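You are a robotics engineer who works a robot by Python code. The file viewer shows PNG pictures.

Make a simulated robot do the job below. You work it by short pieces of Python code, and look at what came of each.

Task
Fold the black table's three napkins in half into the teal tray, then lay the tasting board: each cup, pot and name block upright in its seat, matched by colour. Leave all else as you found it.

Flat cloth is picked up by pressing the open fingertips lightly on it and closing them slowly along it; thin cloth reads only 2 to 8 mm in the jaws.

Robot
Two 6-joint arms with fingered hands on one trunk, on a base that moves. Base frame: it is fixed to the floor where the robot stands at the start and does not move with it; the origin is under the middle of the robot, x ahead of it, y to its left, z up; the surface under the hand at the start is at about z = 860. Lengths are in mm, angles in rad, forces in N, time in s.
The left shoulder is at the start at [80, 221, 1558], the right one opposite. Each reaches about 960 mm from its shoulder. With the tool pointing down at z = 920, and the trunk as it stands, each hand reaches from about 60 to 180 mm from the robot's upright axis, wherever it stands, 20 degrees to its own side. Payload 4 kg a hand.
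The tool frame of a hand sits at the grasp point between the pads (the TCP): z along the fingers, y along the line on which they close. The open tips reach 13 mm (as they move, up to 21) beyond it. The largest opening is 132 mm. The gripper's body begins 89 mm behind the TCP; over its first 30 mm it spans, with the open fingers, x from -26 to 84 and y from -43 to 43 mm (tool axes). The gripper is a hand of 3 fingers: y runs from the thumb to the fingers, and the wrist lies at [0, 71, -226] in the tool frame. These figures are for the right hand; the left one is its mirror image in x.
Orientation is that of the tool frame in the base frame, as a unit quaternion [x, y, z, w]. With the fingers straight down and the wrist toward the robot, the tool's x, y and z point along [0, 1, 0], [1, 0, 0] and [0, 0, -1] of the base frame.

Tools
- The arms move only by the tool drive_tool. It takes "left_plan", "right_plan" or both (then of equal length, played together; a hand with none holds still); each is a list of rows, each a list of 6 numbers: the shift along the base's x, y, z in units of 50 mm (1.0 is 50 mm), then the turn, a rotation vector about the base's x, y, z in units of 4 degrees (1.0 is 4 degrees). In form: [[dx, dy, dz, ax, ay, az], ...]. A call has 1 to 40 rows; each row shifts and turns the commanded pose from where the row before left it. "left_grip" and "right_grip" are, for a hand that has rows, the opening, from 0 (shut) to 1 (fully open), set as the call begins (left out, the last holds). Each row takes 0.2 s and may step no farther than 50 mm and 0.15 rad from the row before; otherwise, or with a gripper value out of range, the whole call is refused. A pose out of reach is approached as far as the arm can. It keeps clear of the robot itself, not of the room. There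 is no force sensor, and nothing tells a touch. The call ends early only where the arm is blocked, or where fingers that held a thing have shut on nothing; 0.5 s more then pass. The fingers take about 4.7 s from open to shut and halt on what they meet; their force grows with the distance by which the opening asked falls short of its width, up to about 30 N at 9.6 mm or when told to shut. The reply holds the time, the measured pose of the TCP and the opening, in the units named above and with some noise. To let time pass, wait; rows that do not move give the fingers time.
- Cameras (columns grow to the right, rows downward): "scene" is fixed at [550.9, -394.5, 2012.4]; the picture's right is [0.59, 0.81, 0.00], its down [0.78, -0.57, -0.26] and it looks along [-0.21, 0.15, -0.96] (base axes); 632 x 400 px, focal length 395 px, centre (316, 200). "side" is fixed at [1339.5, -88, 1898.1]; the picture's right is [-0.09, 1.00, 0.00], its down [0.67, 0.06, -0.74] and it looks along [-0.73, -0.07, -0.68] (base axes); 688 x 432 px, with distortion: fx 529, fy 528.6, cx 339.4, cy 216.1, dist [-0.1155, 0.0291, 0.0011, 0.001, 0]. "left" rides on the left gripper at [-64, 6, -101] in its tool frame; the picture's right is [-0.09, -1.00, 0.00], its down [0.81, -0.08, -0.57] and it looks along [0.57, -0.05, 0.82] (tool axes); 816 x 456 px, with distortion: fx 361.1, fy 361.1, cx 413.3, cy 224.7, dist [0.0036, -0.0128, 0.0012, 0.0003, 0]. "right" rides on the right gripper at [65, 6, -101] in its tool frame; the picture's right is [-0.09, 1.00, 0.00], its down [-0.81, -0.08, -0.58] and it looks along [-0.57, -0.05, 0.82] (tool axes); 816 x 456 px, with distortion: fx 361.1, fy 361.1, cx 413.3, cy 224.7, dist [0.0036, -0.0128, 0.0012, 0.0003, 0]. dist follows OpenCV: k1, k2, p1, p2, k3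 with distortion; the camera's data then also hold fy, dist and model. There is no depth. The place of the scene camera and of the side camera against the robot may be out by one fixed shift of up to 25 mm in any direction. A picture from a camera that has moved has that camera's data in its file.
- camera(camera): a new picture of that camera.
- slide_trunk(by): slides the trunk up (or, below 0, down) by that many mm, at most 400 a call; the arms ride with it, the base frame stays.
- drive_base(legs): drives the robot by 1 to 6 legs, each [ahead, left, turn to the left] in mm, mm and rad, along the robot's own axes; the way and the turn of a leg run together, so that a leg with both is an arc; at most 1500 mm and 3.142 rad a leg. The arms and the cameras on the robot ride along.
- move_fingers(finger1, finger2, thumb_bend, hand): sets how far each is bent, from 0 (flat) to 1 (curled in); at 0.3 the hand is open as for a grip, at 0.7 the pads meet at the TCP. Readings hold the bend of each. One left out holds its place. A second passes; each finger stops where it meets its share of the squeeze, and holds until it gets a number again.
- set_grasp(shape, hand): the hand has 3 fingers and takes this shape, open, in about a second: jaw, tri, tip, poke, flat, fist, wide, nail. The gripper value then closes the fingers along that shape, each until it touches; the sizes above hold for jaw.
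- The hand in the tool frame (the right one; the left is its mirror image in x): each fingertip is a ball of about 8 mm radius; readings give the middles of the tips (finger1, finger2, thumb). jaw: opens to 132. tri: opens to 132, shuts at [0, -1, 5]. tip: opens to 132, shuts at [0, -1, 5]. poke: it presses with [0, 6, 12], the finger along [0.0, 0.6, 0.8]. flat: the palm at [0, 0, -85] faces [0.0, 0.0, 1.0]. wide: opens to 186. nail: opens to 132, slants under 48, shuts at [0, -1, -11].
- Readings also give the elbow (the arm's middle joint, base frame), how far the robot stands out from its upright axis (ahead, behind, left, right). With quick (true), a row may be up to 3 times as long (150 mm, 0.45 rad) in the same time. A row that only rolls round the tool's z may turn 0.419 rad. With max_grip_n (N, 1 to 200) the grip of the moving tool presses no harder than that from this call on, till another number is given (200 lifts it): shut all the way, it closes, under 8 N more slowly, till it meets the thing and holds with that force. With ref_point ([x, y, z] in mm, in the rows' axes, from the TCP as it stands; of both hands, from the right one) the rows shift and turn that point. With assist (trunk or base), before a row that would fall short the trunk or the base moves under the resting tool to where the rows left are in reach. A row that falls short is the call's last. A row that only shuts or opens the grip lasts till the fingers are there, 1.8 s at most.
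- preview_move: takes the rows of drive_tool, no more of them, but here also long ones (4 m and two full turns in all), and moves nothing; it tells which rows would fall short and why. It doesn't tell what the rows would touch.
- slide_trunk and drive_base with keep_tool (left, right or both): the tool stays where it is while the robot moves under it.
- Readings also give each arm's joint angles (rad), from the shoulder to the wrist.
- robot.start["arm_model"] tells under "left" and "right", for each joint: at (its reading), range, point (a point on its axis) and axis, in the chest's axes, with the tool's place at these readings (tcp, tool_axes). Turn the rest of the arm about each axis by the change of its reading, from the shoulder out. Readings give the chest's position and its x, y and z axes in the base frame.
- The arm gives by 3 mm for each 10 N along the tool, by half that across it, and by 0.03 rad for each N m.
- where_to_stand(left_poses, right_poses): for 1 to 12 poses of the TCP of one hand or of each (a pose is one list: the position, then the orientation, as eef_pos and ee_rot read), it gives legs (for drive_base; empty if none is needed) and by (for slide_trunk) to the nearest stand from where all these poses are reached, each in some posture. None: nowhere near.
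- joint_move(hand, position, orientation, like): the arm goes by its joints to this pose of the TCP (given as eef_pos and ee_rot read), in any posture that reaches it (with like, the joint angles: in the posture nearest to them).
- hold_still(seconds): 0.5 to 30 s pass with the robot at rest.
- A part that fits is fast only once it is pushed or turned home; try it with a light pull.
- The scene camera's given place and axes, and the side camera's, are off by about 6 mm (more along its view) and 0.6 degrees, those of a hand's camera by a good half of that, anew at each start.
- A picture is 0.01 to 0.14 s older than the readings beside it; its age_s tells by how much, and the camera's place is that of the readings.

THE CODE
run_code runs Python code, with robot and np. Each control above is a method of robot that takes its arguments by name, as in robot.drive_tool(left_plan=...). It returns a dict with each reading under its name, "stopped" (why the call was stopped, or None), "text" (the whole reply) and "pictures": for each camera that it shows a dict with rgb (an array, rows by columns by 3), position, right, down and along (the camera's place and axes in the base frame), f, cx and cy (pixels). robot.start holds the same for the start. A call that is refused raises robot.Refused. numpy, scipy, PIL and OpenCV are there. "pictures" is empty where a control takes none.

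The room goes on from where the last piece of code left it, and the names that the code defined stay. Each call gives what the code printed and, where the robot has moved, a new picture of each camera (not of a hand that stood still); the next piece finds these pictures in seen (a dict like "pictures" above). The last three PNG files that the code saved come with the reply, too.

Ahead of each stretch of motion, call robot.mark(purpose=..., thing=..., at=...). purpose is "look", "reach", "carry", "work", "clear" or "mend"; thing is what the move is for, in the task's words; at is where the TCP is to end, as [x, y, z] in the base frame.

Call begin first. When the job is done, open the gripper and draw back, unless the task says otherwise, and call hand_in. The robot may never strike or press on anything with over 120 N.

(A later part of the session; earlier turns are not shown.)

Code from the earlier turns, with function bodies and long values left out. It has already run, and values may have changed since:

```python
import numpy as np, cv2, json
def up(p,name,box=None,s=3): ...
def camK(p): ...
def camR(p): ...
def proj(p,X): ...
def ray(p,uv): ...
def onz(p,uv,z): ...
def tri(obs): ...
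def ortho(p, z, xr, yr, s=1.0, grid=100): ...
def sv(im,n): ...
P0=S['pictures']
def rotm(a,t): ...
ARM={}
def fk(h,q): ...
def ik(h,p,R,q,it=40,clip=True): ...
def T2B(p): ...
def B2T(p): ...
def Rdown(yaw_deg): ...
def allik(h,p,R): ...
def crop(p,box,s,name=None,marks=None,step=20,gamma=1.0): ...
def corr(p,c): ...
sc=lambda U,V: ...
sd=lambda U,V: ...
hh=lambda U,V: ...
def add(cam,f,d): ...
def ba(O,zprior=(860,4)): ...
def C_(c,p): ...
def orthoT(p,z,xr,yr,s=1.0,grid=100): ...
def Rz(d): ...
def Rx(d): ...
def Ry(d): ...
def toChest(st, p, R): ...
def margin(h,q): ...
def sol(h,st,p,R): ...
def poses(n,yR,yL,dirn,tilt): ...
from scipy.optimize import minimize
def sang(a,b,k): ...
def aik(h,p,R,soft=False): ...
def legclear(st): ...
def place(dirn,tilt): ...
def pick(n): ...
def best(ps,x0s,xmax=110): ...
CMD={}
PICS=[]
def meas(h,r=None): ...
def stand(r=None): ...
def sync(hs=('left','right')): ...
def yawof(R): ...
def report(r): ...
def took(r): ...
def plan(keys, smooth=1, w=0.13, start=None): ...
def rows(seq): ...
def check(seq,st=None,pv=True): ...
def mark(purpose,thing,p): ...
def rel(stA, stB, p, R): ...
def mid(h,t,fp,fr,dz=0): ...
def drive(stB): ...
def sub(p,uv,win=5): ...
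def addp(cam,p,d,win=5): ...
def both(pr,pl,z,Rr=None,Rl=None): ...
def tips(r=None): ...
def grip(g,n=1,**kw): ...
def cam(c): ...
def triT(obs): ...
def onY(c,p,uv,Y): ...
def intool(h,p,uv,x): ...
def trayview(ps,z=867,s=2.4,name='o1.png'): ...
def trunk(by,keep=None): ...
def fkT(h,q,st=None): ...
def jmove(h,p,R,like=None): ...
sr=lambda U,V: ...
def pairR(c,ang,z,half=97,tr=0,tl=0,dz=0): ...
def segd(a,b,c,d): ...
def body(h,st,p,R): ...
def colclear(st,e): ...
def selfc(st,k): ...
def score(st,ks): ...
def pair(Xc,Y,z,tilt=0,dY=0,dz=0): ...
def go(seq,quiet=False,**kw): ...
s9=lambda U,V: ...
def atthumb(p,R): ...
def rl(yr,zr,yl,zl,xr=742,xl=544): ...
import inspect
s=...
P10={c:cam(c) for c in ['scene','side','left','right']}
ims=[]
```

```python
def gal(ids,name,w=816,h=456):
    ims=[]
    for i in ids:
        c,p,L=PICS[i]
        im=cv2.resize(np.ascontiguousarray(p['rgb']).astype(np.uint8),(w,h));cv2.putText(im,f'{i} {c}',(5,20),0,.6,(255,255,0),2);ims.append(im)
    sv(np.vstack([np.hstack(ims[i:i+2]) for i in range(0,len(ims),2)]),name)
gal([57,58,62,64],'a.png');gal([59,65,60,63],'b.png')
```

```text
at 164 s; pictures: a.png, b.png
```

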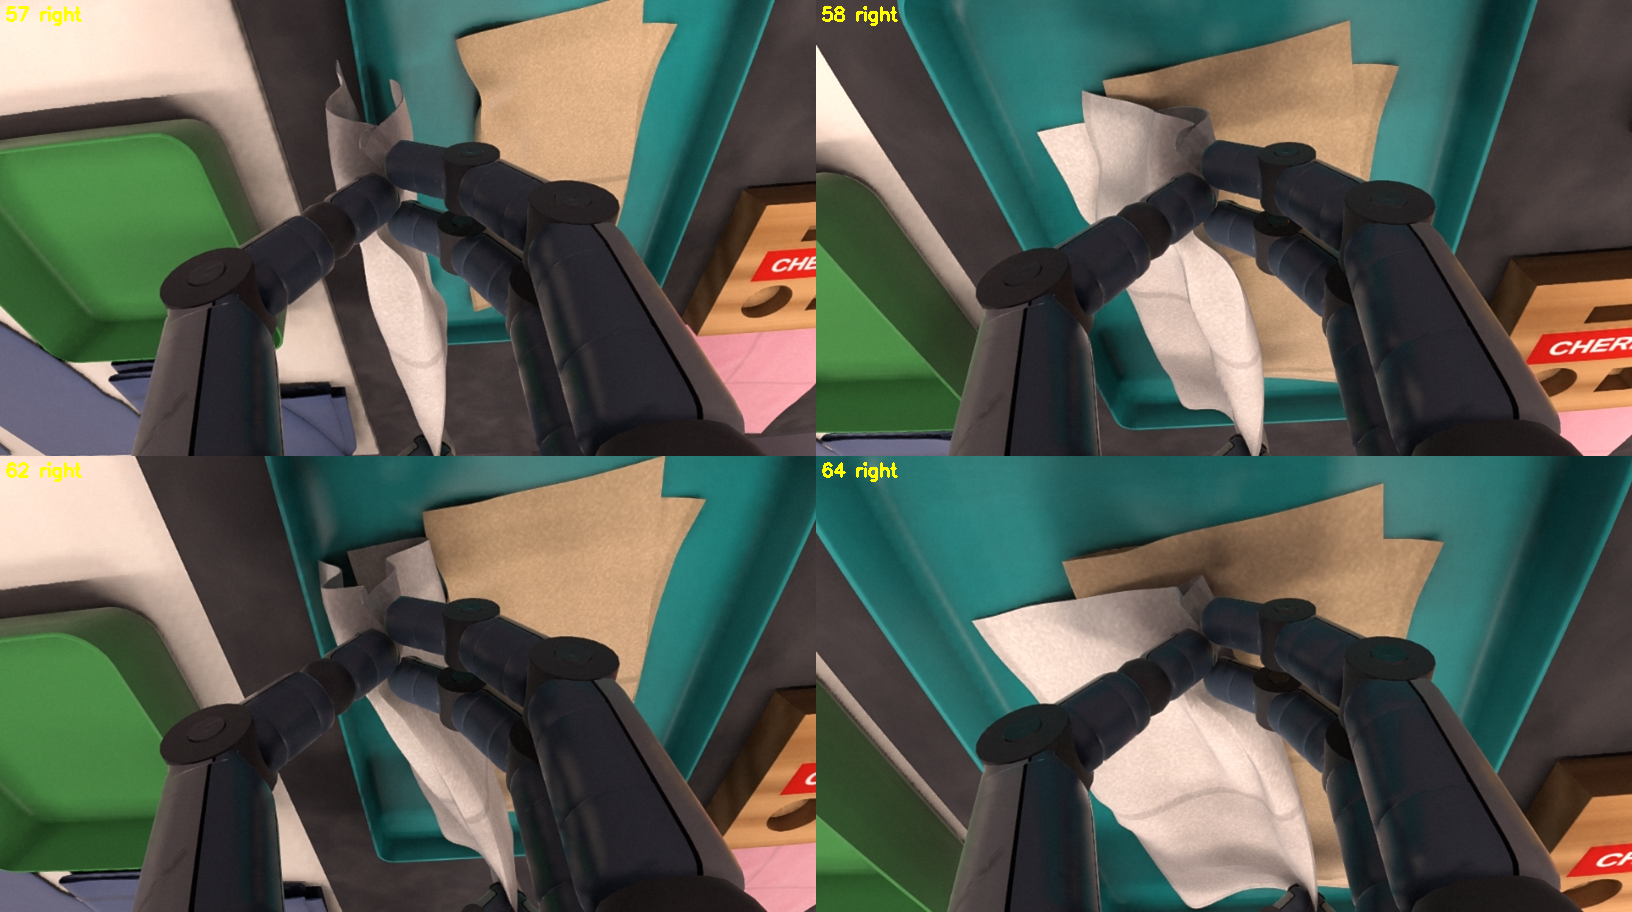

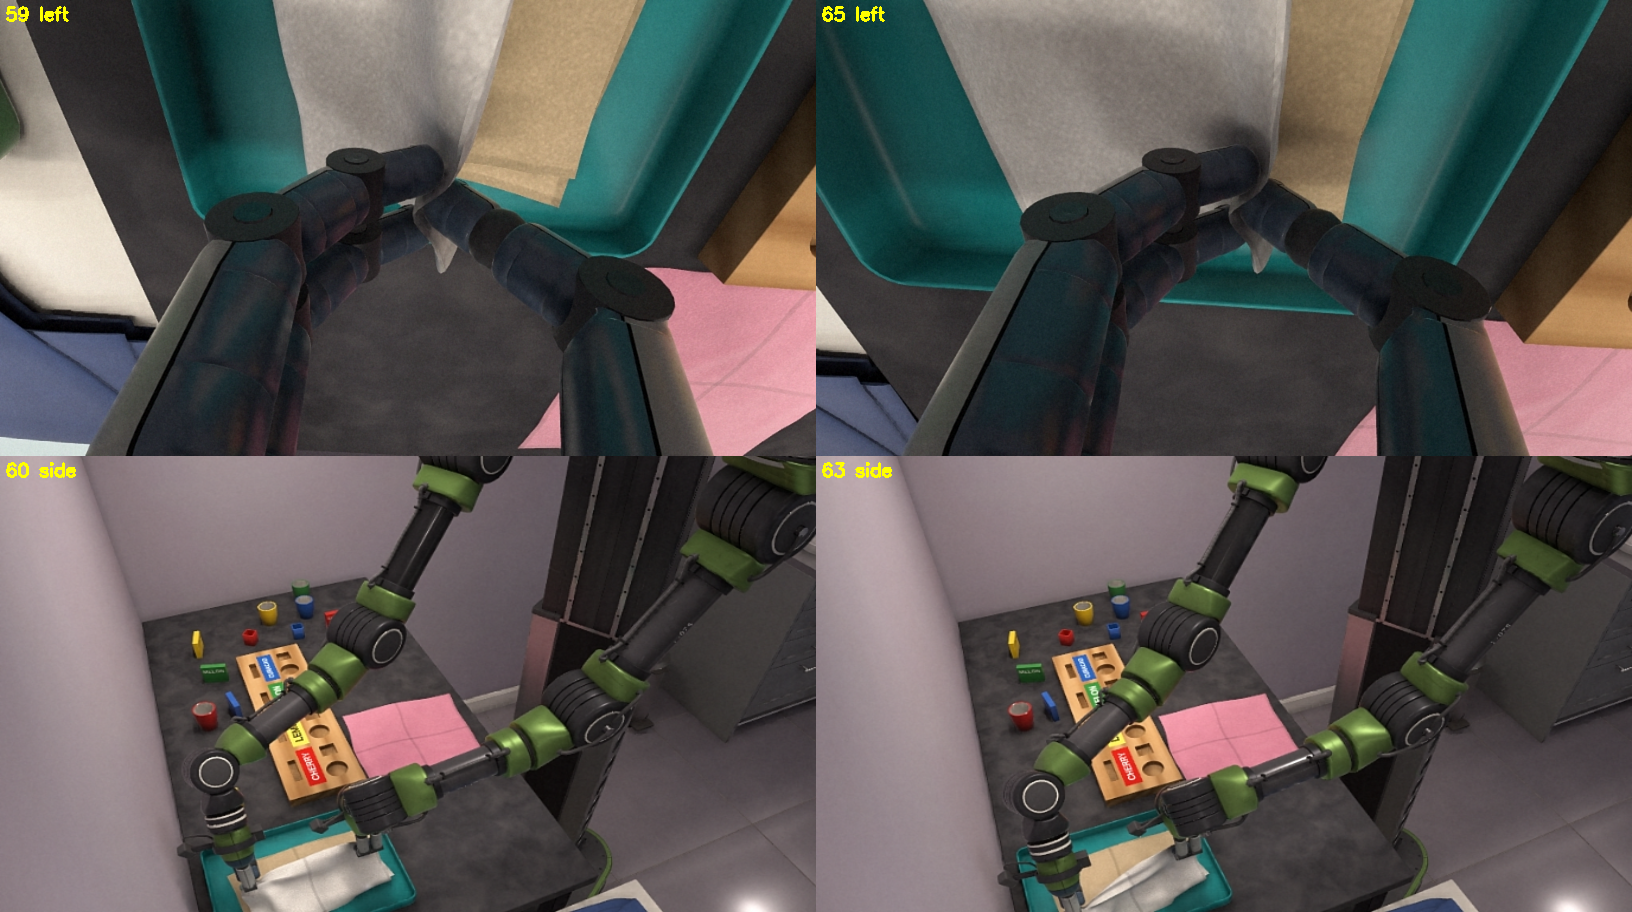

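```python
def pz(c,p,uv,z): return B2T(onz(C_(c,p),np.array([uv],float),z)[0])
print(pz('right',PICS[62][1],(348,94),864), pz('right',PICS[64][1],(156,165),865), pz('right',P10['right'],(206,104),865))
crop(PICS[62][1],(280,40,560,456),2.6,'a.png');crop(PICS[58][1],(200,40,480,456),2.6,'b.png')
crop(PICS[63][1],(160,330,360,432),6,'c.png')
```

```text
[755.63 683.65 864.  ] [749.84 690.09 865.  ] [749.5  692.74 865.  ]
at 164 s; pictures: a.png, b.png, c.png
```

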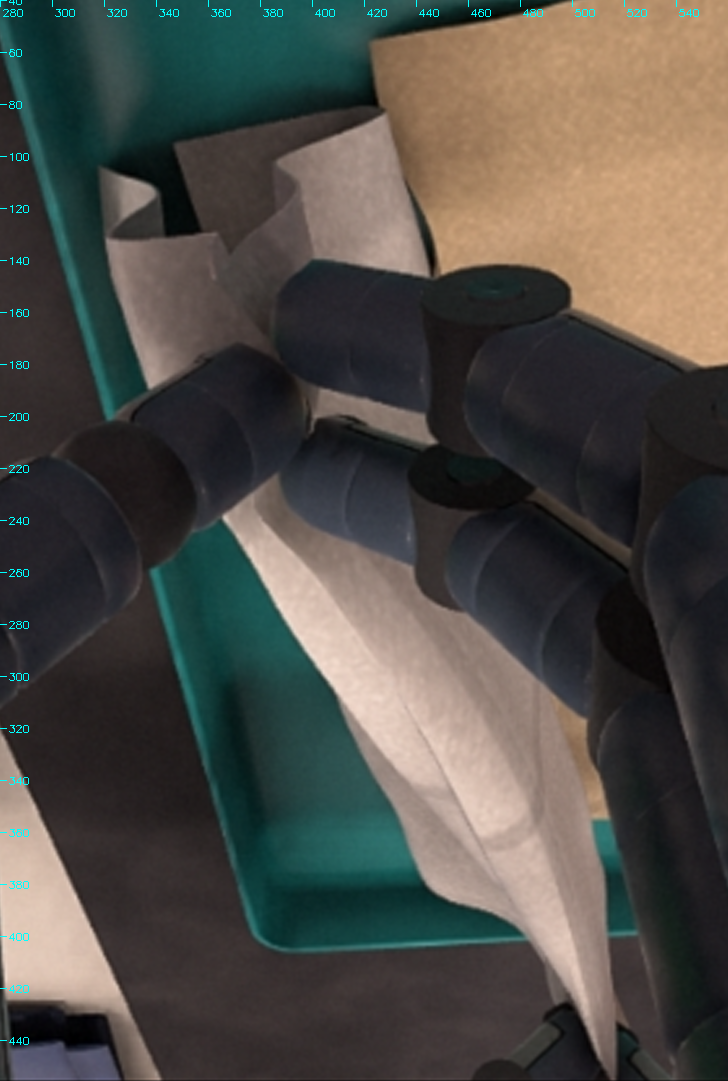

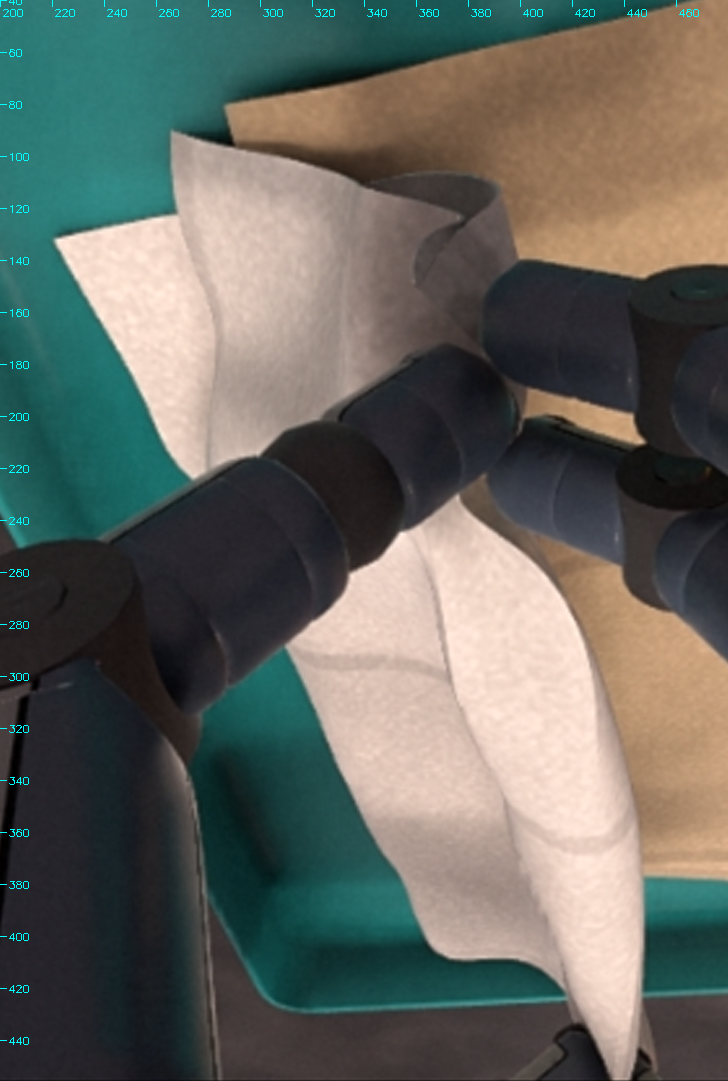

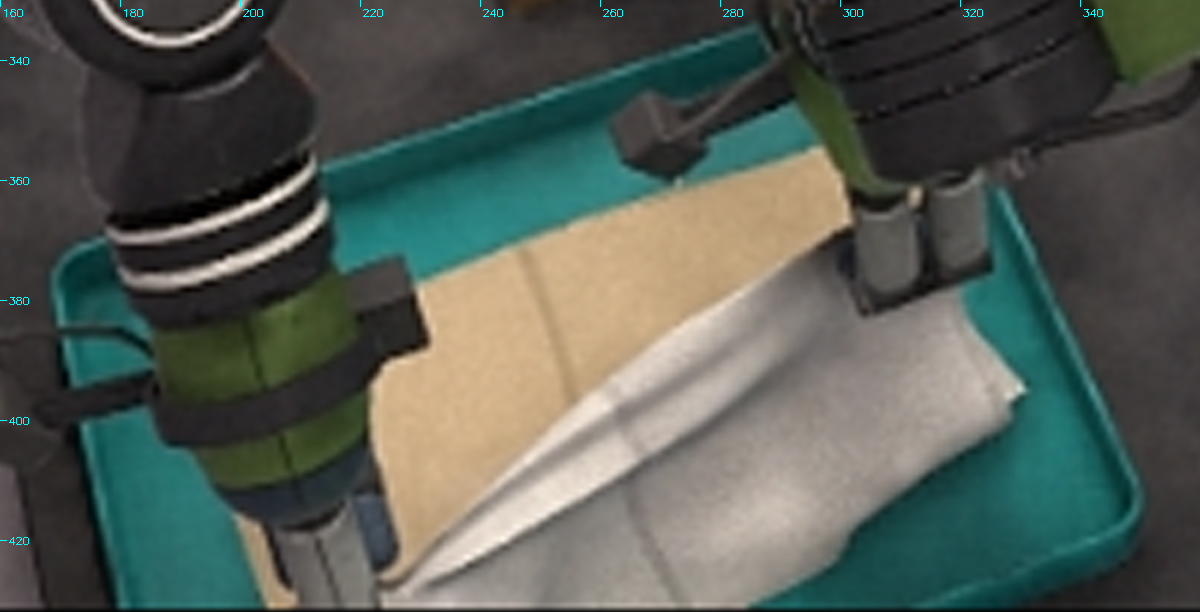

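```python
cP=(326,314.5);aP=-3.6
K={'pinch':pairR(cP,aP,873),'lift':pairR(cP,aP,1000),'mid':pairR((480,440),-2,1045),'over':pairR((645,660),0,1040),'touch':pairR((645,660),0,1000),'end':pairR((645,545),0,902)}
def ev(st,keys=K):
    out={}
    for n,k in keys.items():
        try: out[n]=selfc(np.array(st,float),k)
        except Exception as e: out[n]=(-1,0,0)
    return out
import time,itertools
t0=time.time();res=[]
for X in (20,50,80,100):
  for Y in (300,350,400,450):
    for hd in (0,15,25,35):
      for ch in (1500,1550):
        st=(X,Y,hd,ch);o=ev(st)
        res.append((min(v[0] for v in o.values()),min(v[1] for v in o.values()),min(v[2] for v in o.values()),legclear(np.array(st,float)),st))
print(time.time()-t0)
for r in sorted(res,key=lambda r:-r[0])[:40]:print(np.round(r[:4],2),r[4])
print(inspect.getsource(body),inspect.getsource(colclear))
```

```text
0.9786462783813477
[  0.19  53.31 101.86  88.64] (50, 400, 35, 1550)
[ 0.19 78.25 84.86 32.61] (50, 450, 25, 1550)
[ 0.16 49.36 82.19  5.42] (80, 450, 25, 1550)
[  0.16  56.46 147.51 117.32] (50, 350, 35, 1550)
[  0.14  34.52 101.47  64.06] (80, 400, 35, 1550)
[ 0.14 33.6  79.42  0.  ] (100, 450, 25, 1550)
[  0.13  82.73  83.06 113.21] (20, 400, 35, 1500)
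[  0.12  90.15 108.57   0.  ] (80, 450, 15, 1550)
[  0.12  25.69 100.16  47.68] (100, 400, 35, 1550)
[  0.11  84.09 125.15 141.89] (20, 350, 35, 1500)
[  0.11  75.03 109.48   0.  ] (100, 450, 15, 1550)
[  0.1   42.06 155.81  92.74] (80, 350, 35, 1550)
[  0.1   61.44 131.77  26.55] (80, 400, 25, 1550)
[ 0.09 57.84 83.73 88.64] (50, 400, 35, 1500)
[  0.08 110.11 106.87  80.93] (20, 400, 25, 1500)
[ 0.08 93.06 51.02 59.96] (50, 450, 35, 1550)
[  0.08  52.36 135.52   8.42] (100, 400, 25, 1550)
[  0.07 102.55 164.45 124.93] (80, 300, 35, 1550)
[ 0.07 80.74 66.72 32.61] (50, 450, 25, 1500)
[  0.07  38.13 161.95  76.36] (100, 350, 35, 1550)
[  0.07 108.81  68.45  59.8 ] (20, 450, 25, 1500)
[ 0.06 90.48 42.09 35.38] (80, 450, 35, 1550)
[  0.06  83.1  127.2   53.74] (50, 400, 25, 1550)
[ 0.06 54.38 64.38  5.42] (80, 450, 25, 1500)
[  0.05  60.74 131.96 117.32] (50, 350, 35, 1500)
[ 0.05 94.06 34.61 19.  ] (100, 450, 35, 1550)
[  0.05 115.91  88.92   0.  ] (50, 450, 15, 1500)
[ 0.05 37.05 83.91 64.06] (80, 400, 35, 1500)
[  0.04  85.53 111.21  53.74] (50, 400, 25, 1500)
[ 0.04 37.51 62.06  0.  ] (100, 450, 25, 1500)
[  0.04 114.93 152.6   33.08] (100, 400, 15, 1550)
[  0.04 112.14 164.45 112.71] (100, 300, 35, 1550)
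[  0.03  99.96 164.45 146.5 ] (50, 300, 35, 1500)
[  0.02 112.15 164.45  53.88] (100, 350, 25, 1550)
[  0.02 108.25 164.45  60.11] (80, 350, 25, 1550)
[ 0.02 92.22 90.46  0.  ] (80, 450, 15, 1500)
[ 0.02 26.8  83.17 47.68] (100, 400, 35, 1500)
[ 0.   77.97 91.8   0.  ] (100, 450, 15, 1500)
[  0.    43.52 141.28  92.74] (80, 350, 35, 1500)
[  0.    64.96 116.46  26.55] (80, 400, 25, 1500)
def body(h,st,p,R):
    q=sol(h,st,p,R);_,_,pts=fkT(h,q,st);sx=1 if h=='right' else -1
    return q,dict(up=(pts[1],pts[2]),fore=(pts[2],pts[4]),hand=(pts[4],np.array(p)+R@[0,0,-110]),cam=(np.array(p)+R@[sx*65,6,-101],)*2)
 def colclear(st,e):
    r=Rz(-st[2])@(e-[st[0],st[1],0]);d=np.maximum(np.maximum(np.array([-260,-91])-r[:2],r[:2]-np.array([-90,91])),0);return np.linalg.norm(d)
at 164 s; pictures: none, as the robot has not moved
```

```python
for st in [stand(),(55,315,32.5,1500),(55,315,32.5,1550),(50,350,35,1550),(40,340,33,1520),(35,330,33,1500),(65,320,33,1530)]:
    print(np.round(st,1),round(legclear(np.array(st,float))))
    for n,k in K.items():
        print('   ',n,np.round(selfc(np.array(st,float),k),2),np.round(sol('right',np.array(st,float),*k['right']),2),np.round(sol('left',np.array(st,float),*k['left']),2))
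print(ARM['left']['rng'].T,ARM['right']['rng'].T)
s=plan([(pairR(cP,aP,990),40),(K['pinch'],30)])
print(robot.preview_move(**rows(s))['text'][:1200])
```

```text
[  39.7  422.    31.3 1553.7] 74
    pinch [  0.49  85.38 132.38] [ 0.73 -0.46  1.84  0.69 -1.51  1.35] [-1.37 -0.05  1.5   0.58 -1.01  2.13]
    lift [ 0.23 71.06 93.83] [ 0.74 -0.5   2.24  0.71 -1.78  1.58] [-1.38 -0.07  1.89  0.5  -1.33  2.34]
    mid [  0.32 232.85 139.79] [ 0.29 -0.02  1.98  0.67 -1.69  2.03] [-0.89  0.11  1.82  0.66 -1.66  2.03]
    over [  0.21 371.82 164.45] [ 0.    0.66  0.97  0.61 -1.28  2.04] [-0.41  0.5   1.24  0.71 -1.79  1.58]
    touch [  0.3  371.65 164.45] [ 0.    0.68  0.82  0.64 -1.18  1.96] [-0.41  0.5   1.12  0.7  -1.7   1.5 ]
    end [  0.29 365.34 164.45] [ 0.18  0.58  0.71  0.73 -1.12  1.66] [-0.61  0.58  0.71  0.73 -1.31  1.43]
[  55.   315.    32.5 1500. ] 123
    pinch [  0.53 100.51 164.45] [ 0.21 -0.52  2.03  0.66 -1.26  1.86] [-1.16 -0.28  1.87  0.62 -1.26  2.  ]
    lift [  0.17 101.79 164.45] [ 0.21 -0.51  2.4   0.63 -1.56  2.09] [-1.16 -0.25  2.22  0.59 -1.57  2.22]
    mid [  0.06 242.58 164.45] [ 0.04  0.09  2.02  0.58 -1.66  2.32] [-0.65  0.08  2.03  0.76 -1.94  1.96]
    over [  0.01 406.64 164.45] [-0.13  0.85  0.79  0.56 -1.2   2.18] [-0.24  0.57  1.29  0.73 -2.    1.51]
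    touch [  0.09 402.51 164.45] [-0.13  0.87  0.63  0.59 -1.09  2.1 ] [-0.24  0.55  1.2   0.7  -1.92  1.43]
    end [  0.36 362.47 164.45] [ 0.02  0.63  0.78  0.66 -1.11  1.9 ] [-0.44  0.48  1.03  0.69 -1.61  1.43]
[  55.   315.    32.5 1550. ] 123
    pinch [  0.67 105.58 164.45] [ 0.21 -0.49  1.87  0.7  -1.16  1.77] [-1.16 -0.26  1.71  0.66 -1.14  1.91]
    lift [  0.3   98.8  164.45] [ 0.21 -0.53  2.26  0.63 -1.44  2.  ] [-1.16 -0.28  2.09  0.59 -1.44  2.14]
    mid [  0.17 234.11 164.45] [ 0.04  0.04  1.92  0.58 -1.54  2.24] [-0.65  0.03  1.93  0.73 -1.84  1.86]
    over [  0.11 402.02 164.45] [-0.13  0.89  0.57  0.6  -1.05  2.07] [-0.24  0.55  1.17  0.7  -1.9   1.42]
    touch [ -0.45 246.86 133.54] [ 0.    0.   -0.03  0.   -1.    0.  ] [-0.24  0.56  1.05  0.68 -1.81  1.34]
    end [ -0.09 376.62 164.45] [ 0.02  0.79  0.33  0.79 -0.88  1.67] [-0.44  0.54  0.79  0.7  -1.47  1.32]
[  50  350   35 1550] 117
    pinch [  0.61  70.29 164.45] [ 0.48 -0.51  1.88  0.72 -1.29  1.58] [-1.26 -0.18  1.64  0.64 -1.11  1.97]
    lift [  0.28  56.46 147.51] [ 0.48 -0.56  2.28  0.68 -1.56  1.81] [-1.26 -0.19  2.02  0.57 -1.42  2.19]
    mid [  0.23 235.71 164.45] [ 0.19 -0.01  1.98  0.61 -1.6   2.17] [-0.77  0.08  1.87  0.71 -1.78  1.91]
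    over [  0.16 395.56 164.45] [-0.03  0.73  0.86  0.59 -1.19  2.1 ] [-0.34  0.57  1.14  0.7  -1.85  1.46]
    touch [  0.25 396.56 164.45] [-0.03  0.77  0.68  0.63 -1.07  2.01] [-0.34  0.57  1.02  0.68 -1.76  1.38]
    end [  0.25 378.52 164.45] [ 0.13  0.6   0.67  0.72 -1.04  1.75] [-0.54  0.59  0.69  0.71 -1.4   1.33]
[  40  340   33 1520] 123
    pinch [  0.61  86.55 164.45] [ 0.37 -0.49  1.96  0.69 -1.32  1.71] [-1.2  -0.2   1.75  0.62 -1.2   2.  ]
    lift [  0.23  83.81 147.8 ] [ 0.37 -0.5   2.34  0.67 -1.61  1.94] [-1.2  -0.19  2.1   0.58 -1.51  2.22]
    mid [  0.15 243.85 164.45] [ 0.13  0.06  1.98  0.61 -1.65  2.23] [-0.71  0.11  1.93  0.73 -1.86  1.95]
    over [  0.09 405.76 164.45] [-0.07  0.82  0.78  0.58 -1.2   2.12] [-0.3   0.59  1.2   0.72 -1.92  1.5 ]
    touch [  0.17 404.04 164.45] [-0.07  0.86  0.59  0.62 -1.07  2.02] [-0.3   0.58  1.09  0.69 -1.83  1.42]
    end [  0.26 375.24 164.45] [ 0.08  0.65  0.68  0.7  -1.07  1.8 ] [-0.49  0.56  0.85  0.7  -1.5   1.4 ]
[  35  330   33 1500] 133
    pinch [  0.55  93.14 164.45] [ 0.33 -0.48  2.01  0.68 -1.34  1.78] [-1.17 -0.21  1.81  0.62 -1.27  2.01]
    lift [  0.19  96.65 147.25] [ 0.33 -0.47  2.38  0.66 -1.64  2.02] [-1.17 -0.17  2.15  0.59 -1.58  2.23]
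    mid [  0.09 251.37 164.1 ] [ 0.11  0.11  1.99  0.6  -1.69  2.27] [-0.69  0.14  1.95  0.75 -1.91  1.98]
    over [  0.06 415.48 164.45] [-0.08  0.87  0.75  0.58 -1.21  2.13] [-0.28  0.62  1.2   0.72 -1.95  1.51]
    touch [  0.14 412.53 164.45] [-0.08  0.9   0.57  0.61 -1.09  2.04] [-0.28  0.61  1.11  0.7  -1.87  1.44]
    end [  0.29 378.11 164.45] [ 0.07  0.67  0.71  0.68 -1.11  1.85] [-0.48  0.56  0.9   0.69 -1.55  1.43]
[  65  320   33 1530] 114
    pinch [  0.61  95.   164.45] [ 0.23 -0.53  1.95  0.69 -1.2   1.79] [-1.2  -0.28  1.78  0.63 -1.17  1.97]
    lift [  0.22  91.28 164.45] [ 0.23 -0.56  2.34  0.64 -1.48  2.01] [-1.2  -0.28  2.15  0.58 -1.47  2.19]
    mid [  0.13 232.58 164.45] [ 0.05  0.02  2.    0.58 -1.6   2.28] [-0.67  0.03  1.99  0.74 -1.87  1.91]
    over [  0.05 394.52 164.45] [-0.12  0.79  0.8   0.56 -1.17  2.16] [-0.25  0.53  1.27  0.72 -1.95  1.47]
    touch [  0.14 392.44 164.45] [-0.12  0.83  0.62  0.61 -1.04  2.07] [-0.25  0.52  1.16  0.69 -1.87  1.39]
    end [  0.3  358.78 164.45] [ 0.03  0.61  0.72  0.69 -1.04  1.85] [-0.45  0.48  0.95  0.69 -1.54  1.38]
[[-1.87 -1.15  0.03 -2.86 -2.01 -3.  ]
 [ 1.87  2.16  2.57  2.86  2.01  3.  ]] [[-1.87 -1.15  0.03 -2.86 -2.01 -3.  ]
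 [ 1.87  2.16  2.57  2.86  2.01  3.  ]]
right hand would fall short: row 12 (row 12: the arm would meet the robot's body; short by 17.0 mm and 0.0 rad; no clear posture reaches the last pose from here; it does with the base 100.0 mm ahead and 0.0 to the left; it does with the tool turned by [0.105, -0.244, 0.0] rad about the base axes; with assist the robot looks for a place from which the rows are in reach)
left fingertips at the last pose, as now bent (base frame): [[419.0, -54.0, 869.0], [409.0, -32.0, 869.0], [365.0, -65.0, 870.0]]
right fingertips at the last pose, as now bent (base frame): [[451.0, -252.0, 869.0], [441.0, -230.0, 869.0], [495.0, -219.0, 870.0]]
at 164 s; pictures: scene, side
```

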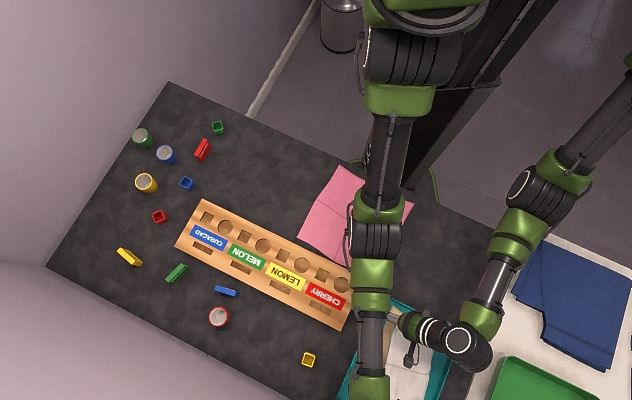

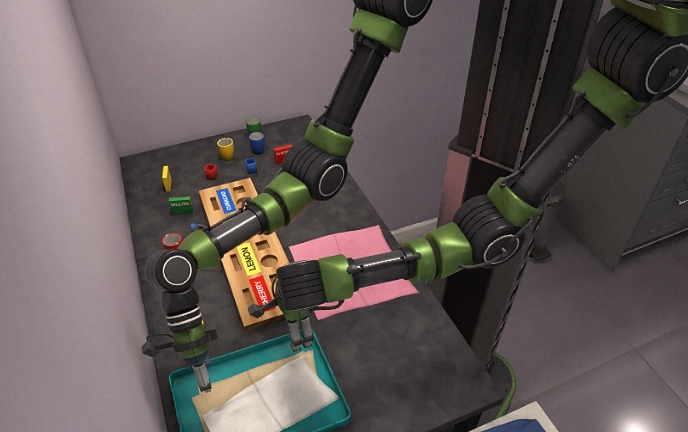

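```python
def vprev(st,keys,step=45):
    s0=stand();ks=[]
    for k in keys:
        kk={}
        for h,(p,R) in k.items():
            p2,R2=rel(s0,st,p,R);p2=p2+[0,0,s0[3]-st[3]];kk[h]=(p2,R2)
        ks.append((kk,-1))
    s=plan(ks,smooth=0)
    t=robot.preview_move(**rows(s))['text']
    return 'OK' if 'every row is in reach' in t else t.split('\n')[0][:330]
K={'pre':pairR(cP,aP,960),'pinch':pairR(cP,aP,873),'lift':pairR(cP,aP,1000),'mid':pairR((420,400),-2,1035),'over':pairR((645,655),0,1035),'touch':pairR((645,655),0,1000),'end':pairR((645,545),0,902)}
for st in [(55,315,32.5,1500),(65,320,33,1530),(40,340,33,1520),(50,350,35,1550),(60,340,33,1540),(60,350,30,1540),(70,350,30,1540),(60,370,30,1540)]:
    print(st,round(legclear(np.array(st,float))),np.round(np.min([selfc(np.array(st,float),k) for k in K.values()],0),2),vprev(st,list(K.values())))
```

```text
(55, 315, 32.5, 1500) 123 [  0.02  99.09 164.45] left hand would fall short: row 5 (row 5: joint 5 at its end (1 is at the shoulder); short by 145.0 mm and 0.017 rad; another posture of the arm reaches the last pose; with assist the robot looks for a place from which the rows are in reach)
(65, 320, 33, 1530) 114 [  0.07  90.81 164.45] OK
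(40, 340, 33, 1520) 123 [  0.11  81.06 147.8 ] right hand would fall short: row 1, 2, 3 (row 1: the arm would meet the robot's body; short by 30.0 mm and 0.0 rad; another posture of the arm reaches the last pose; with assist the robot looks for a place from which the rows are in reach)
(50, 350, 35, 1550) 117 [  0.17  56.46 147.51] right hand would fall short: row 1, 2, 3, 4 (row 1: the arm would meet the robot's body; short by 51.0 mm and 0.017 rad; another posture of the arm reaches the last pose; with assist the robot looks for a place from which the rows are in reach)
(60, 340, 33, 1540) 107 [  0.11  72.33 159.68] right hand would fall short: row 1, 2, 3 (row 1: the arm would meet the robot's body; short by 42.0 mm and 0.017 rad; another posture of the arm reaches the last pose; with assist the robot looks for a place from which the rows are in reach)
(60, 350, 30, 1540) 89 [  0.1   81.86 157.34] right hand would fall short: row 1, 2, 3 (row 1: the arm would meet the robot's body; short by 24.0 mm and 0.0 rad; another posture of the arm reaches the last pose; with assist the robot looks for a place from which the rows are in reach)
(70, 350, 30, 1540) 80 [  0.08  79.54 160.18] right hand would fall short: row 1, 2, 3 (row 1: the arm would meet the robot's body; short by 17.0 mm and 0.0 rad; another posture of the arm reaches the last pose; with assist the robot looks for a place from which the rows are in reach)
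(60, 370, 30, 1540) 79 [  0.12  65.44 140.81] right hand would fall short: row 1, 2, 3, 4 (row 1: the arm would meet the robot's body; short by 47.0 mm and 0.0 rad; another posture of the arm reaches the last pose; with assist the robot looks for a place from which the rows are in reach)
at 164 s; pictures: scene, side
```

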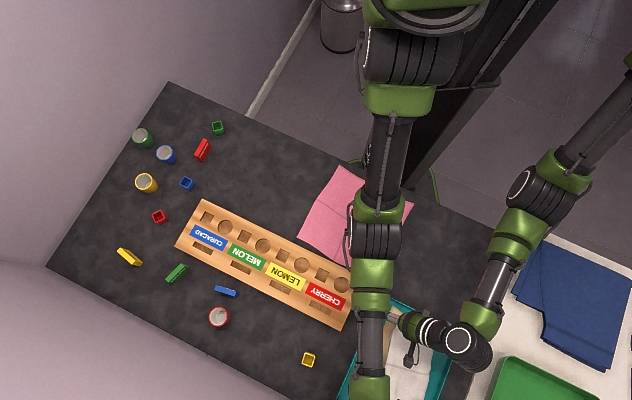

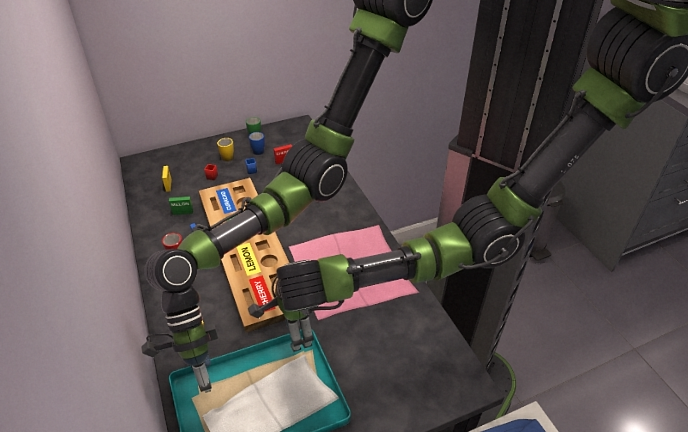

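```python
def sc(st):
    st=np.array(st,float)
    try:o=np.array([selfc(st,k) for k in K.values()]).min(0)
    except: return -5
    return o[0]-max(0,102-o[1])*.02-max(0,150-o[2])*.01-max(0,70-legclear(st))*.02-max(0,st[0]-95)*.02
S=np.array([100,100,10,100.])
for x0 in [(65,310,33,1530),(80,280,40,1530),(40,300,38,1500),(90,320,30,1540)]:
    x0=np.array(x0)/S
    r=minimize(lambda x:-sc(x*S),x0,method='Nelder-Mead',options=dict(maxfev=400,initial_simplex=x0+np.vstack([np.zeros(4),np.eye(4)*.3])))
    st=r.x*S;print(np.round(st,1),round(-r.fun,3),round(legclear(st)),np.round(np.min([selfc(st,k) for k in K.values()],0),2),vprev(st,list(K.values()))[:100])
    for n,k in K.items():print('     ',n,np.round(selfc(st,k),2))
```

```text
[  94.9  282.4   39.6 1584.6] 0.16 144 [  0.16 102.   164.45] OK
      pre [  0.46 102.84 164.45]
      pinch [  0.58 106.4  164.45]
      lift [  0.34 102.   164.45]
      mid [  0.28 161.54 164.45]
      over [  0.16 398.16 164.45]
      touch [  0.17 402.94 164.45]
      end [  0.16 385.77 164.45]
[  81.1  270.3   40.5 1561.7] 0.142 166 [  0.14 102.   164.45] OK
      pre [  0.41 102.46 164.45]
      pinch [  0.6  105.67 164.45]
      lift [  0.29 102.   164.45]
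      mid [  0.2  174.21 164.45]
      over [  0.14 416.37 164.45]
      touch [  0.15 420.65 164.45]
      end [  0.14 398.44 164.45]
[  95.   237.2   42.4 1555.2] 0.111 190 [  0.11 133.18 164.45] OK
      pre [  0.39 133.49 164.45]
      pinch [  0.59 133.18 164.45]
      lift [  0.27 133.59 164.45]
      mid [  0.11 180.44 164.45]
      over [  0.11 427.48 164.45]
      touch [  0.11 432.14 164.45]
      end [  0.17 401.4  164.45]
[  95.   330.    30.4 1580.1] 0.117 79 [  0.12 102.   164.45] OK
      pre [  0.46 102.75 164.45]
      pinch [  0.58 106.83 164.45]
      lift [  0.34 102.   164.45]
      mid [  0.4  170.81 164.45]
      over [  0.12 356.81 164.45]
      touch [  0.14 357.19 164.45]
      end [  0.12 335.5  164.45]
at 164 s; pictures: scene, side
```

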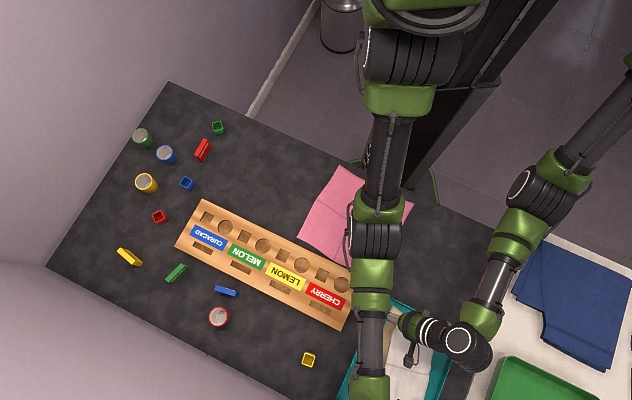

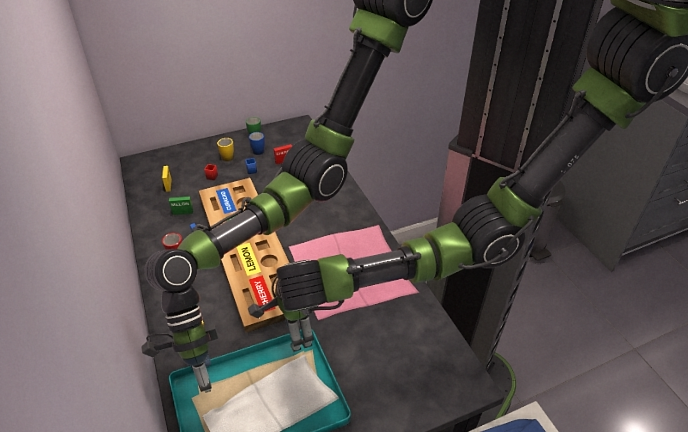

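```python
stP=np.array([85,256,41,stand()[3]])
print(round(legclear(stP)),np.round(np.min([selfc(stP,k) for k in K.values()],0),2),vprev(stP,list(K.values())))
k=pairR(cP,aP,945);s0=stand()
kk={h:rel(s0,stP,*k[h]) for h in k};print({h:v[0] for h,v in kk.items()})
s=plan([(kk,42)]);check(s)
```

```text
176 [  0.12 116.2  164.45] OK
{'right': array([381.47, 416.49, 945.  ]), 'left': array([192.71, 461.28, 945.  ])}
  left 12 rows; q min [-1.06 -0.36  1.13  0.67 -1.63  1.66] max [-0.62  0.48  1.99  0.7  -1.43  1.83] maxstep 0.13
  right 12 rows; q min [ 0.07 -0.6   1.08  0.58 -1.39  1.9 ] max [ 0.15  0.51  2.13  0.65 -1.1   2.12] maxstep 0.16
every row is in reach
left fingertips at the last pose, as now bent (base frame): [[526.0, 39.0, 941.0], [519.0, 63.0, 941.0], [471.0, 38.0, 942.0]]
right fingertips at the last pose, as now bent (base frame): [[523.0, -162.0, 941.0], [517.0, -138.0, 941.0], [572.0, -137.0, 941.0]]
at 164 s; pictures: scene, side
```

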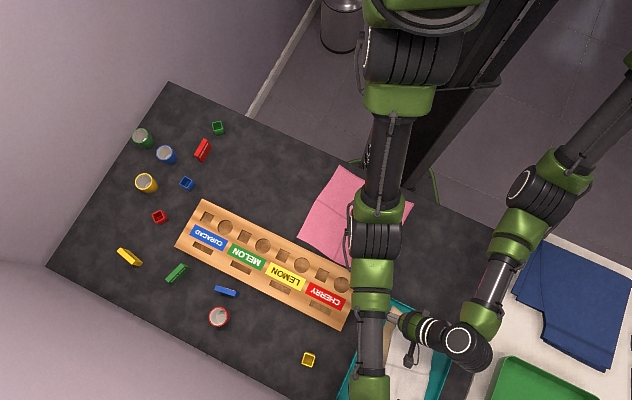

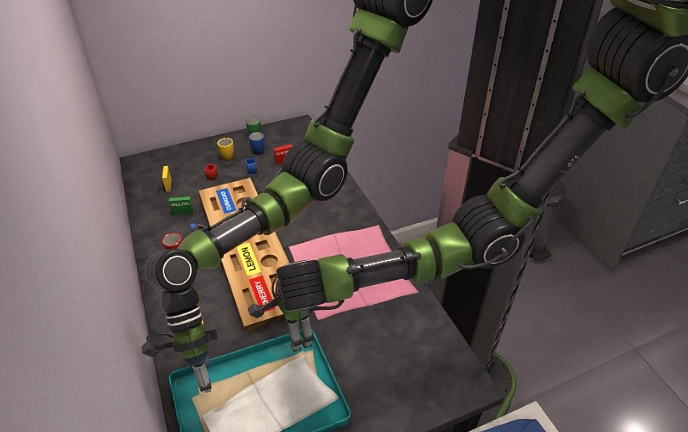

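```python
mark('reach','pink napkin',pairR(cP,aP,873)['right'][0])
go(s,left_grip=52/132,right_grip=48/132)
drive(stP)
P11={c:cam(c) for c in ['scene','side','left','right']}
ims=[orthoT(C_(c,P11[c]),860.5,(160,500),(160,470),2.0,50) for c in ['left','right','scene','side']]
sv(np.vstack([np.hstack(ims[:2]),np.hstack(ims[2:])]),'o1.png')
```

```text
left: [192.37 460.55 945.2 ] yaw 76.7 z-axis [ 0. -0. -1.] w 51.3 off-cmd [-0.35 -0.73  0.2 ]
  right: [381.45 415.42 945.5 ] yaw -103.5 z-axis [-0. -0. -1.] w 47.4 off-cmd [-0.02 -1.07  0.5 ]
  t 167.9 stopped None stand [  39.67  422.03   31.25 1553.7 ]
  left: [231.68 316.24 945.5 ] yaw 86.4 z-axis [ 0.  0. -1.] w 51.3 off-cmd [0. 0. 0.]
  right: [425.45 303.13 945.2 ] yaw -93.9 z-axis [-0.  0. -1.] w 47.4 off-cmd [0. 0. 0.]
  t 169.9 stopped None stand [  88.15  252.88   40.88 1553.7 ]
at 170 s; pictures: scene, right, left, side, o1.png
```

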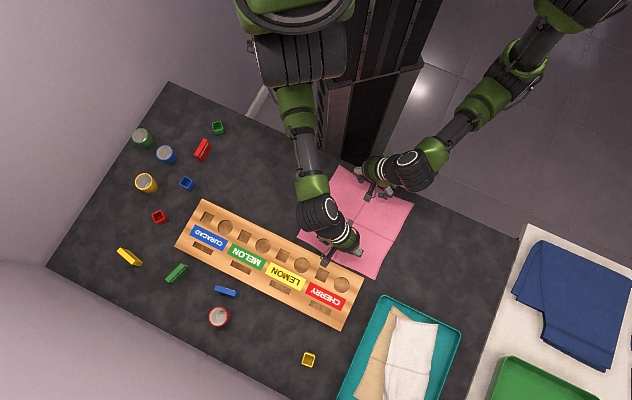

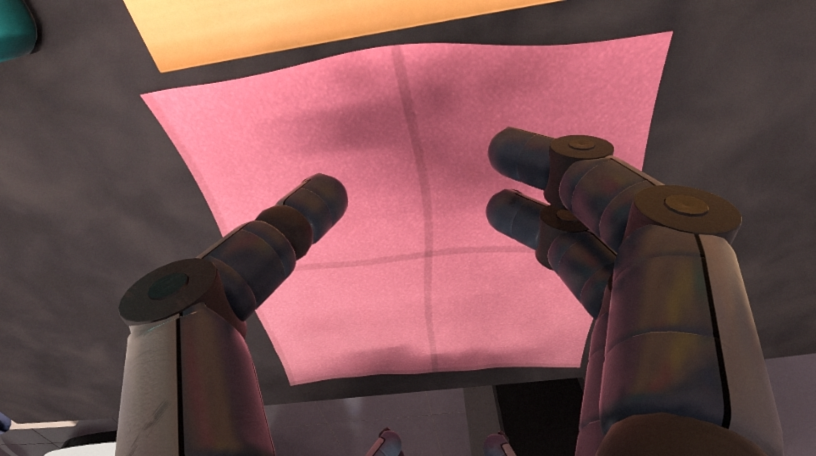

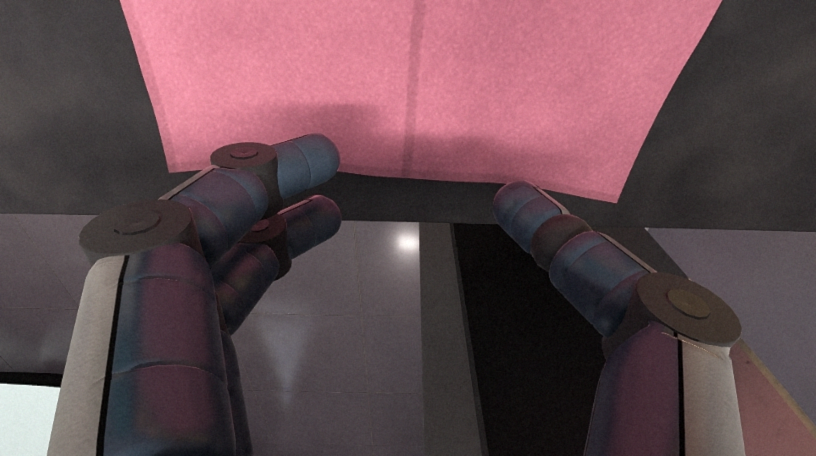

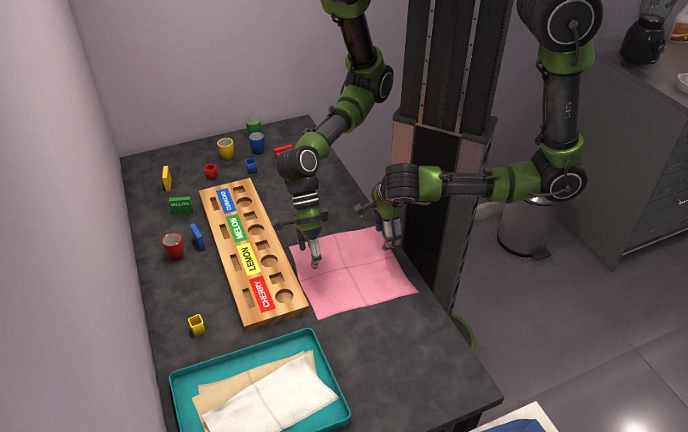

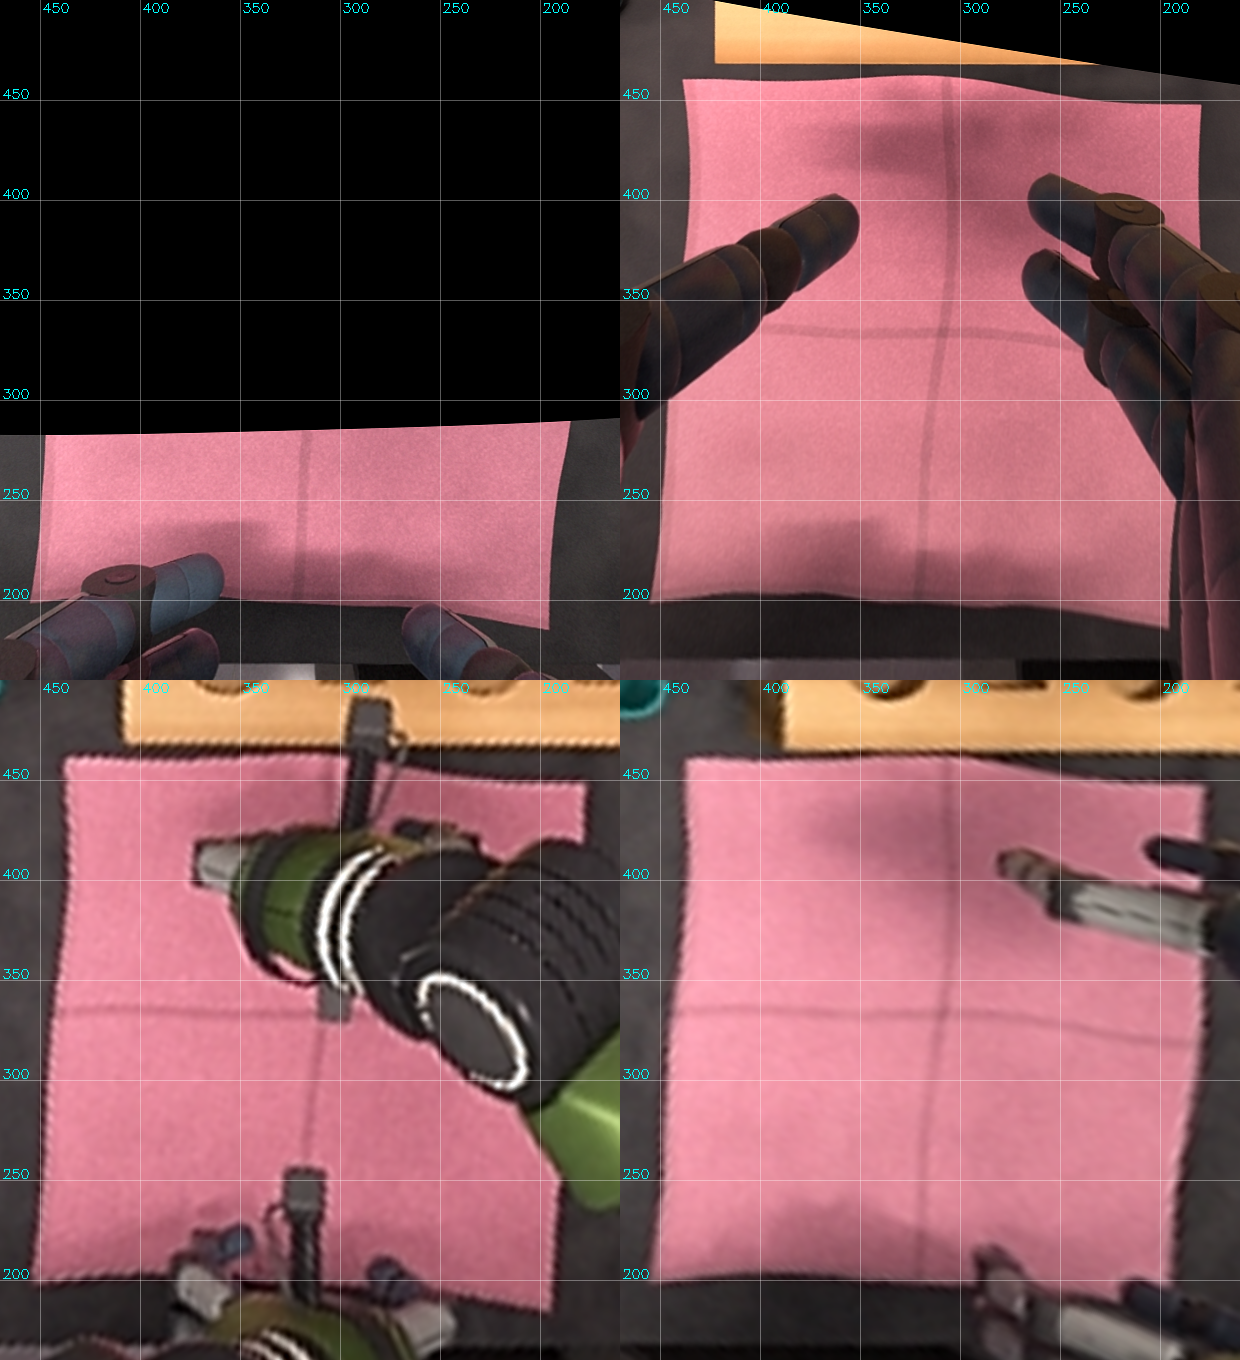

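```python
s=plan([(pairR(cP,aP,885,tr=-.15,tl=-.5),20),(pairR(cP,aP,872.8,tr=-.15,tl=-.5),5)]);check(s,pv=False)
go(s);print(tips())
for h in('left','right'):print(h,(meas(h)[1].T@[0,0,1]).round(4))
```

```text
left 9 rows; q min [-1.07 -0.36  1.76  0.67 -1.43  1.7 ] max [-1.06 -0.34  1.99  0.69 -1.27  1.83] maxstep 0.05
  right 9 rows; q min [ 0.04 -0.61  1.89  0.58 -1.11  2.03] max [ 0.08 -0.56  2.13  0.63 -0.93  2.12] maxstep 0.05
  left: [228.45 321.9  874.7 ] yaw 86.5 z-axis [ 0.    0.01 -1.  ] w 51.9 off-cmd [-0.74  1.31  1.9 ]
  right: [422.28 309.77 874.8 ] yaw -93.9 z-axis [ 0. -0. -1.] w 47.7 off-cmd [-0.53  1.37  2.  ]
  t 172.1 stopped None stand [  88.11  253.01   40.88 1553.8 ]
   left tips tool [[-12.0, 34.0, 4.9], [11.2, 34.3, 4.7], [-0.2, -34.4, 4.5]] table [[242.5, 355.2, 870.2], [219.4, 356.9, 870.3], [226.6, 287.6, 869.9]]
   right tips tool [[12.4, 31.8, 4.9], [-12.3, 31.3, 5.2], [0.3, -32.9, 4.0]] table [[432.5, 277.2, 870.0], [407.9, 279.4, 869.6], [424.8, 342.6, 870.7]]
None
left [-0.    0.01 -1.  ]
right [ 0.  0. -1.]
at 172 s; pictures: scene, right, left, side
```

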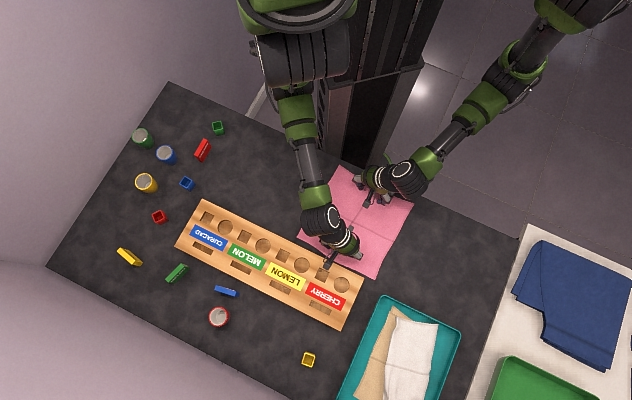

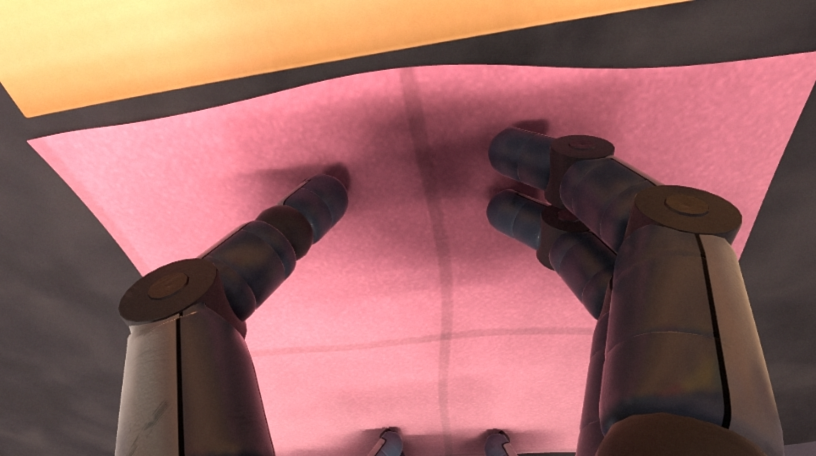

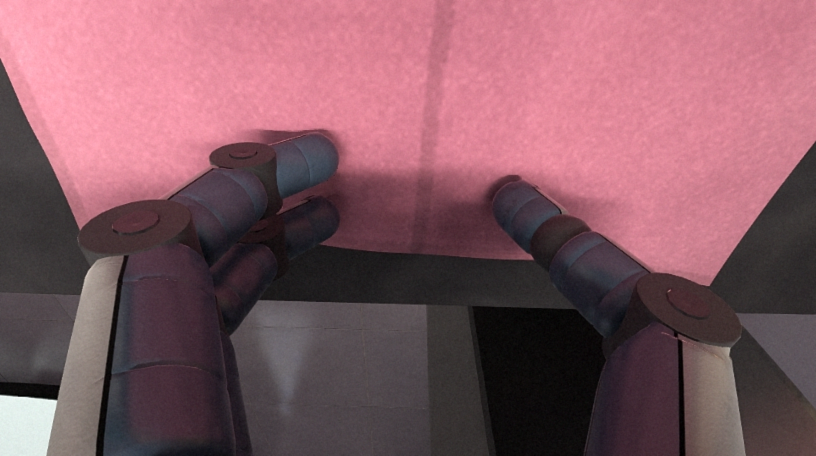

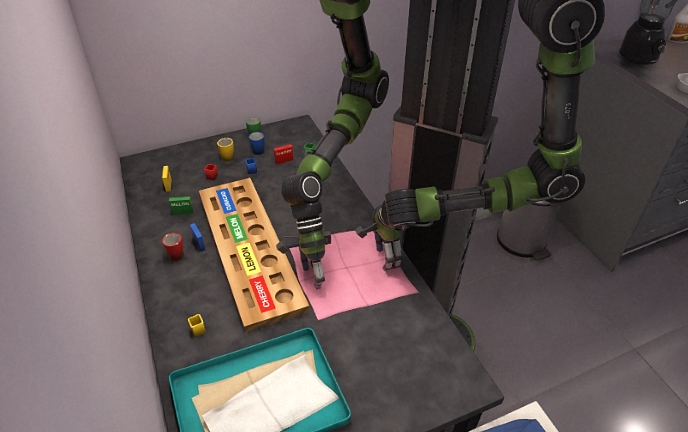

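```python
mark('work','pink napkin',CMD['right'][0])
k=pairR(cP,aP,872.8,tr=-.45,tl=-.5)
s=plan([(k,-1),(k,-10)],smooth=0)
go(s,left_grip=0,right_grip=0,max_grip_n=16);tips()
```

```text
left: [229.22 320.14 875.4 ] yaw 86.5 z-axis [ 0.01  0.   -1.  ] w 24.3 off-cmd [ 0.03 -0.45  2.6 ]
  right: [422.31 309.19 873.5 ] yaw -93.4 z-axis [ 0.   -0.01 -1.  ] w 6.3 off-cmd [-0.49  0.78  0.7 ]
  t 174.9 stopped None stand [  88.11  253.01   40.88 1553.6 ]
   left tips tool [[-12.5, 22.0, 5.0], [11.9, 32.8, 5.2], [0.0, -15.2, 5.5]] table [[243.1, 341.4, 870.5], [219.4, 353.6, 870.2], [228.3, 305.0, 869.9]]
   right tips tool [[12.1, 7.0, 4.1], [-12.0, 8.8, 2.3], [-0.3, -3.6, 0.2]] table [[434.0, 301.5, 869.5], [409.8, 301.1, 871.2], [422.2, 312.8, 873.3]]
at 175 s; pictures: scene, right, left, side
```

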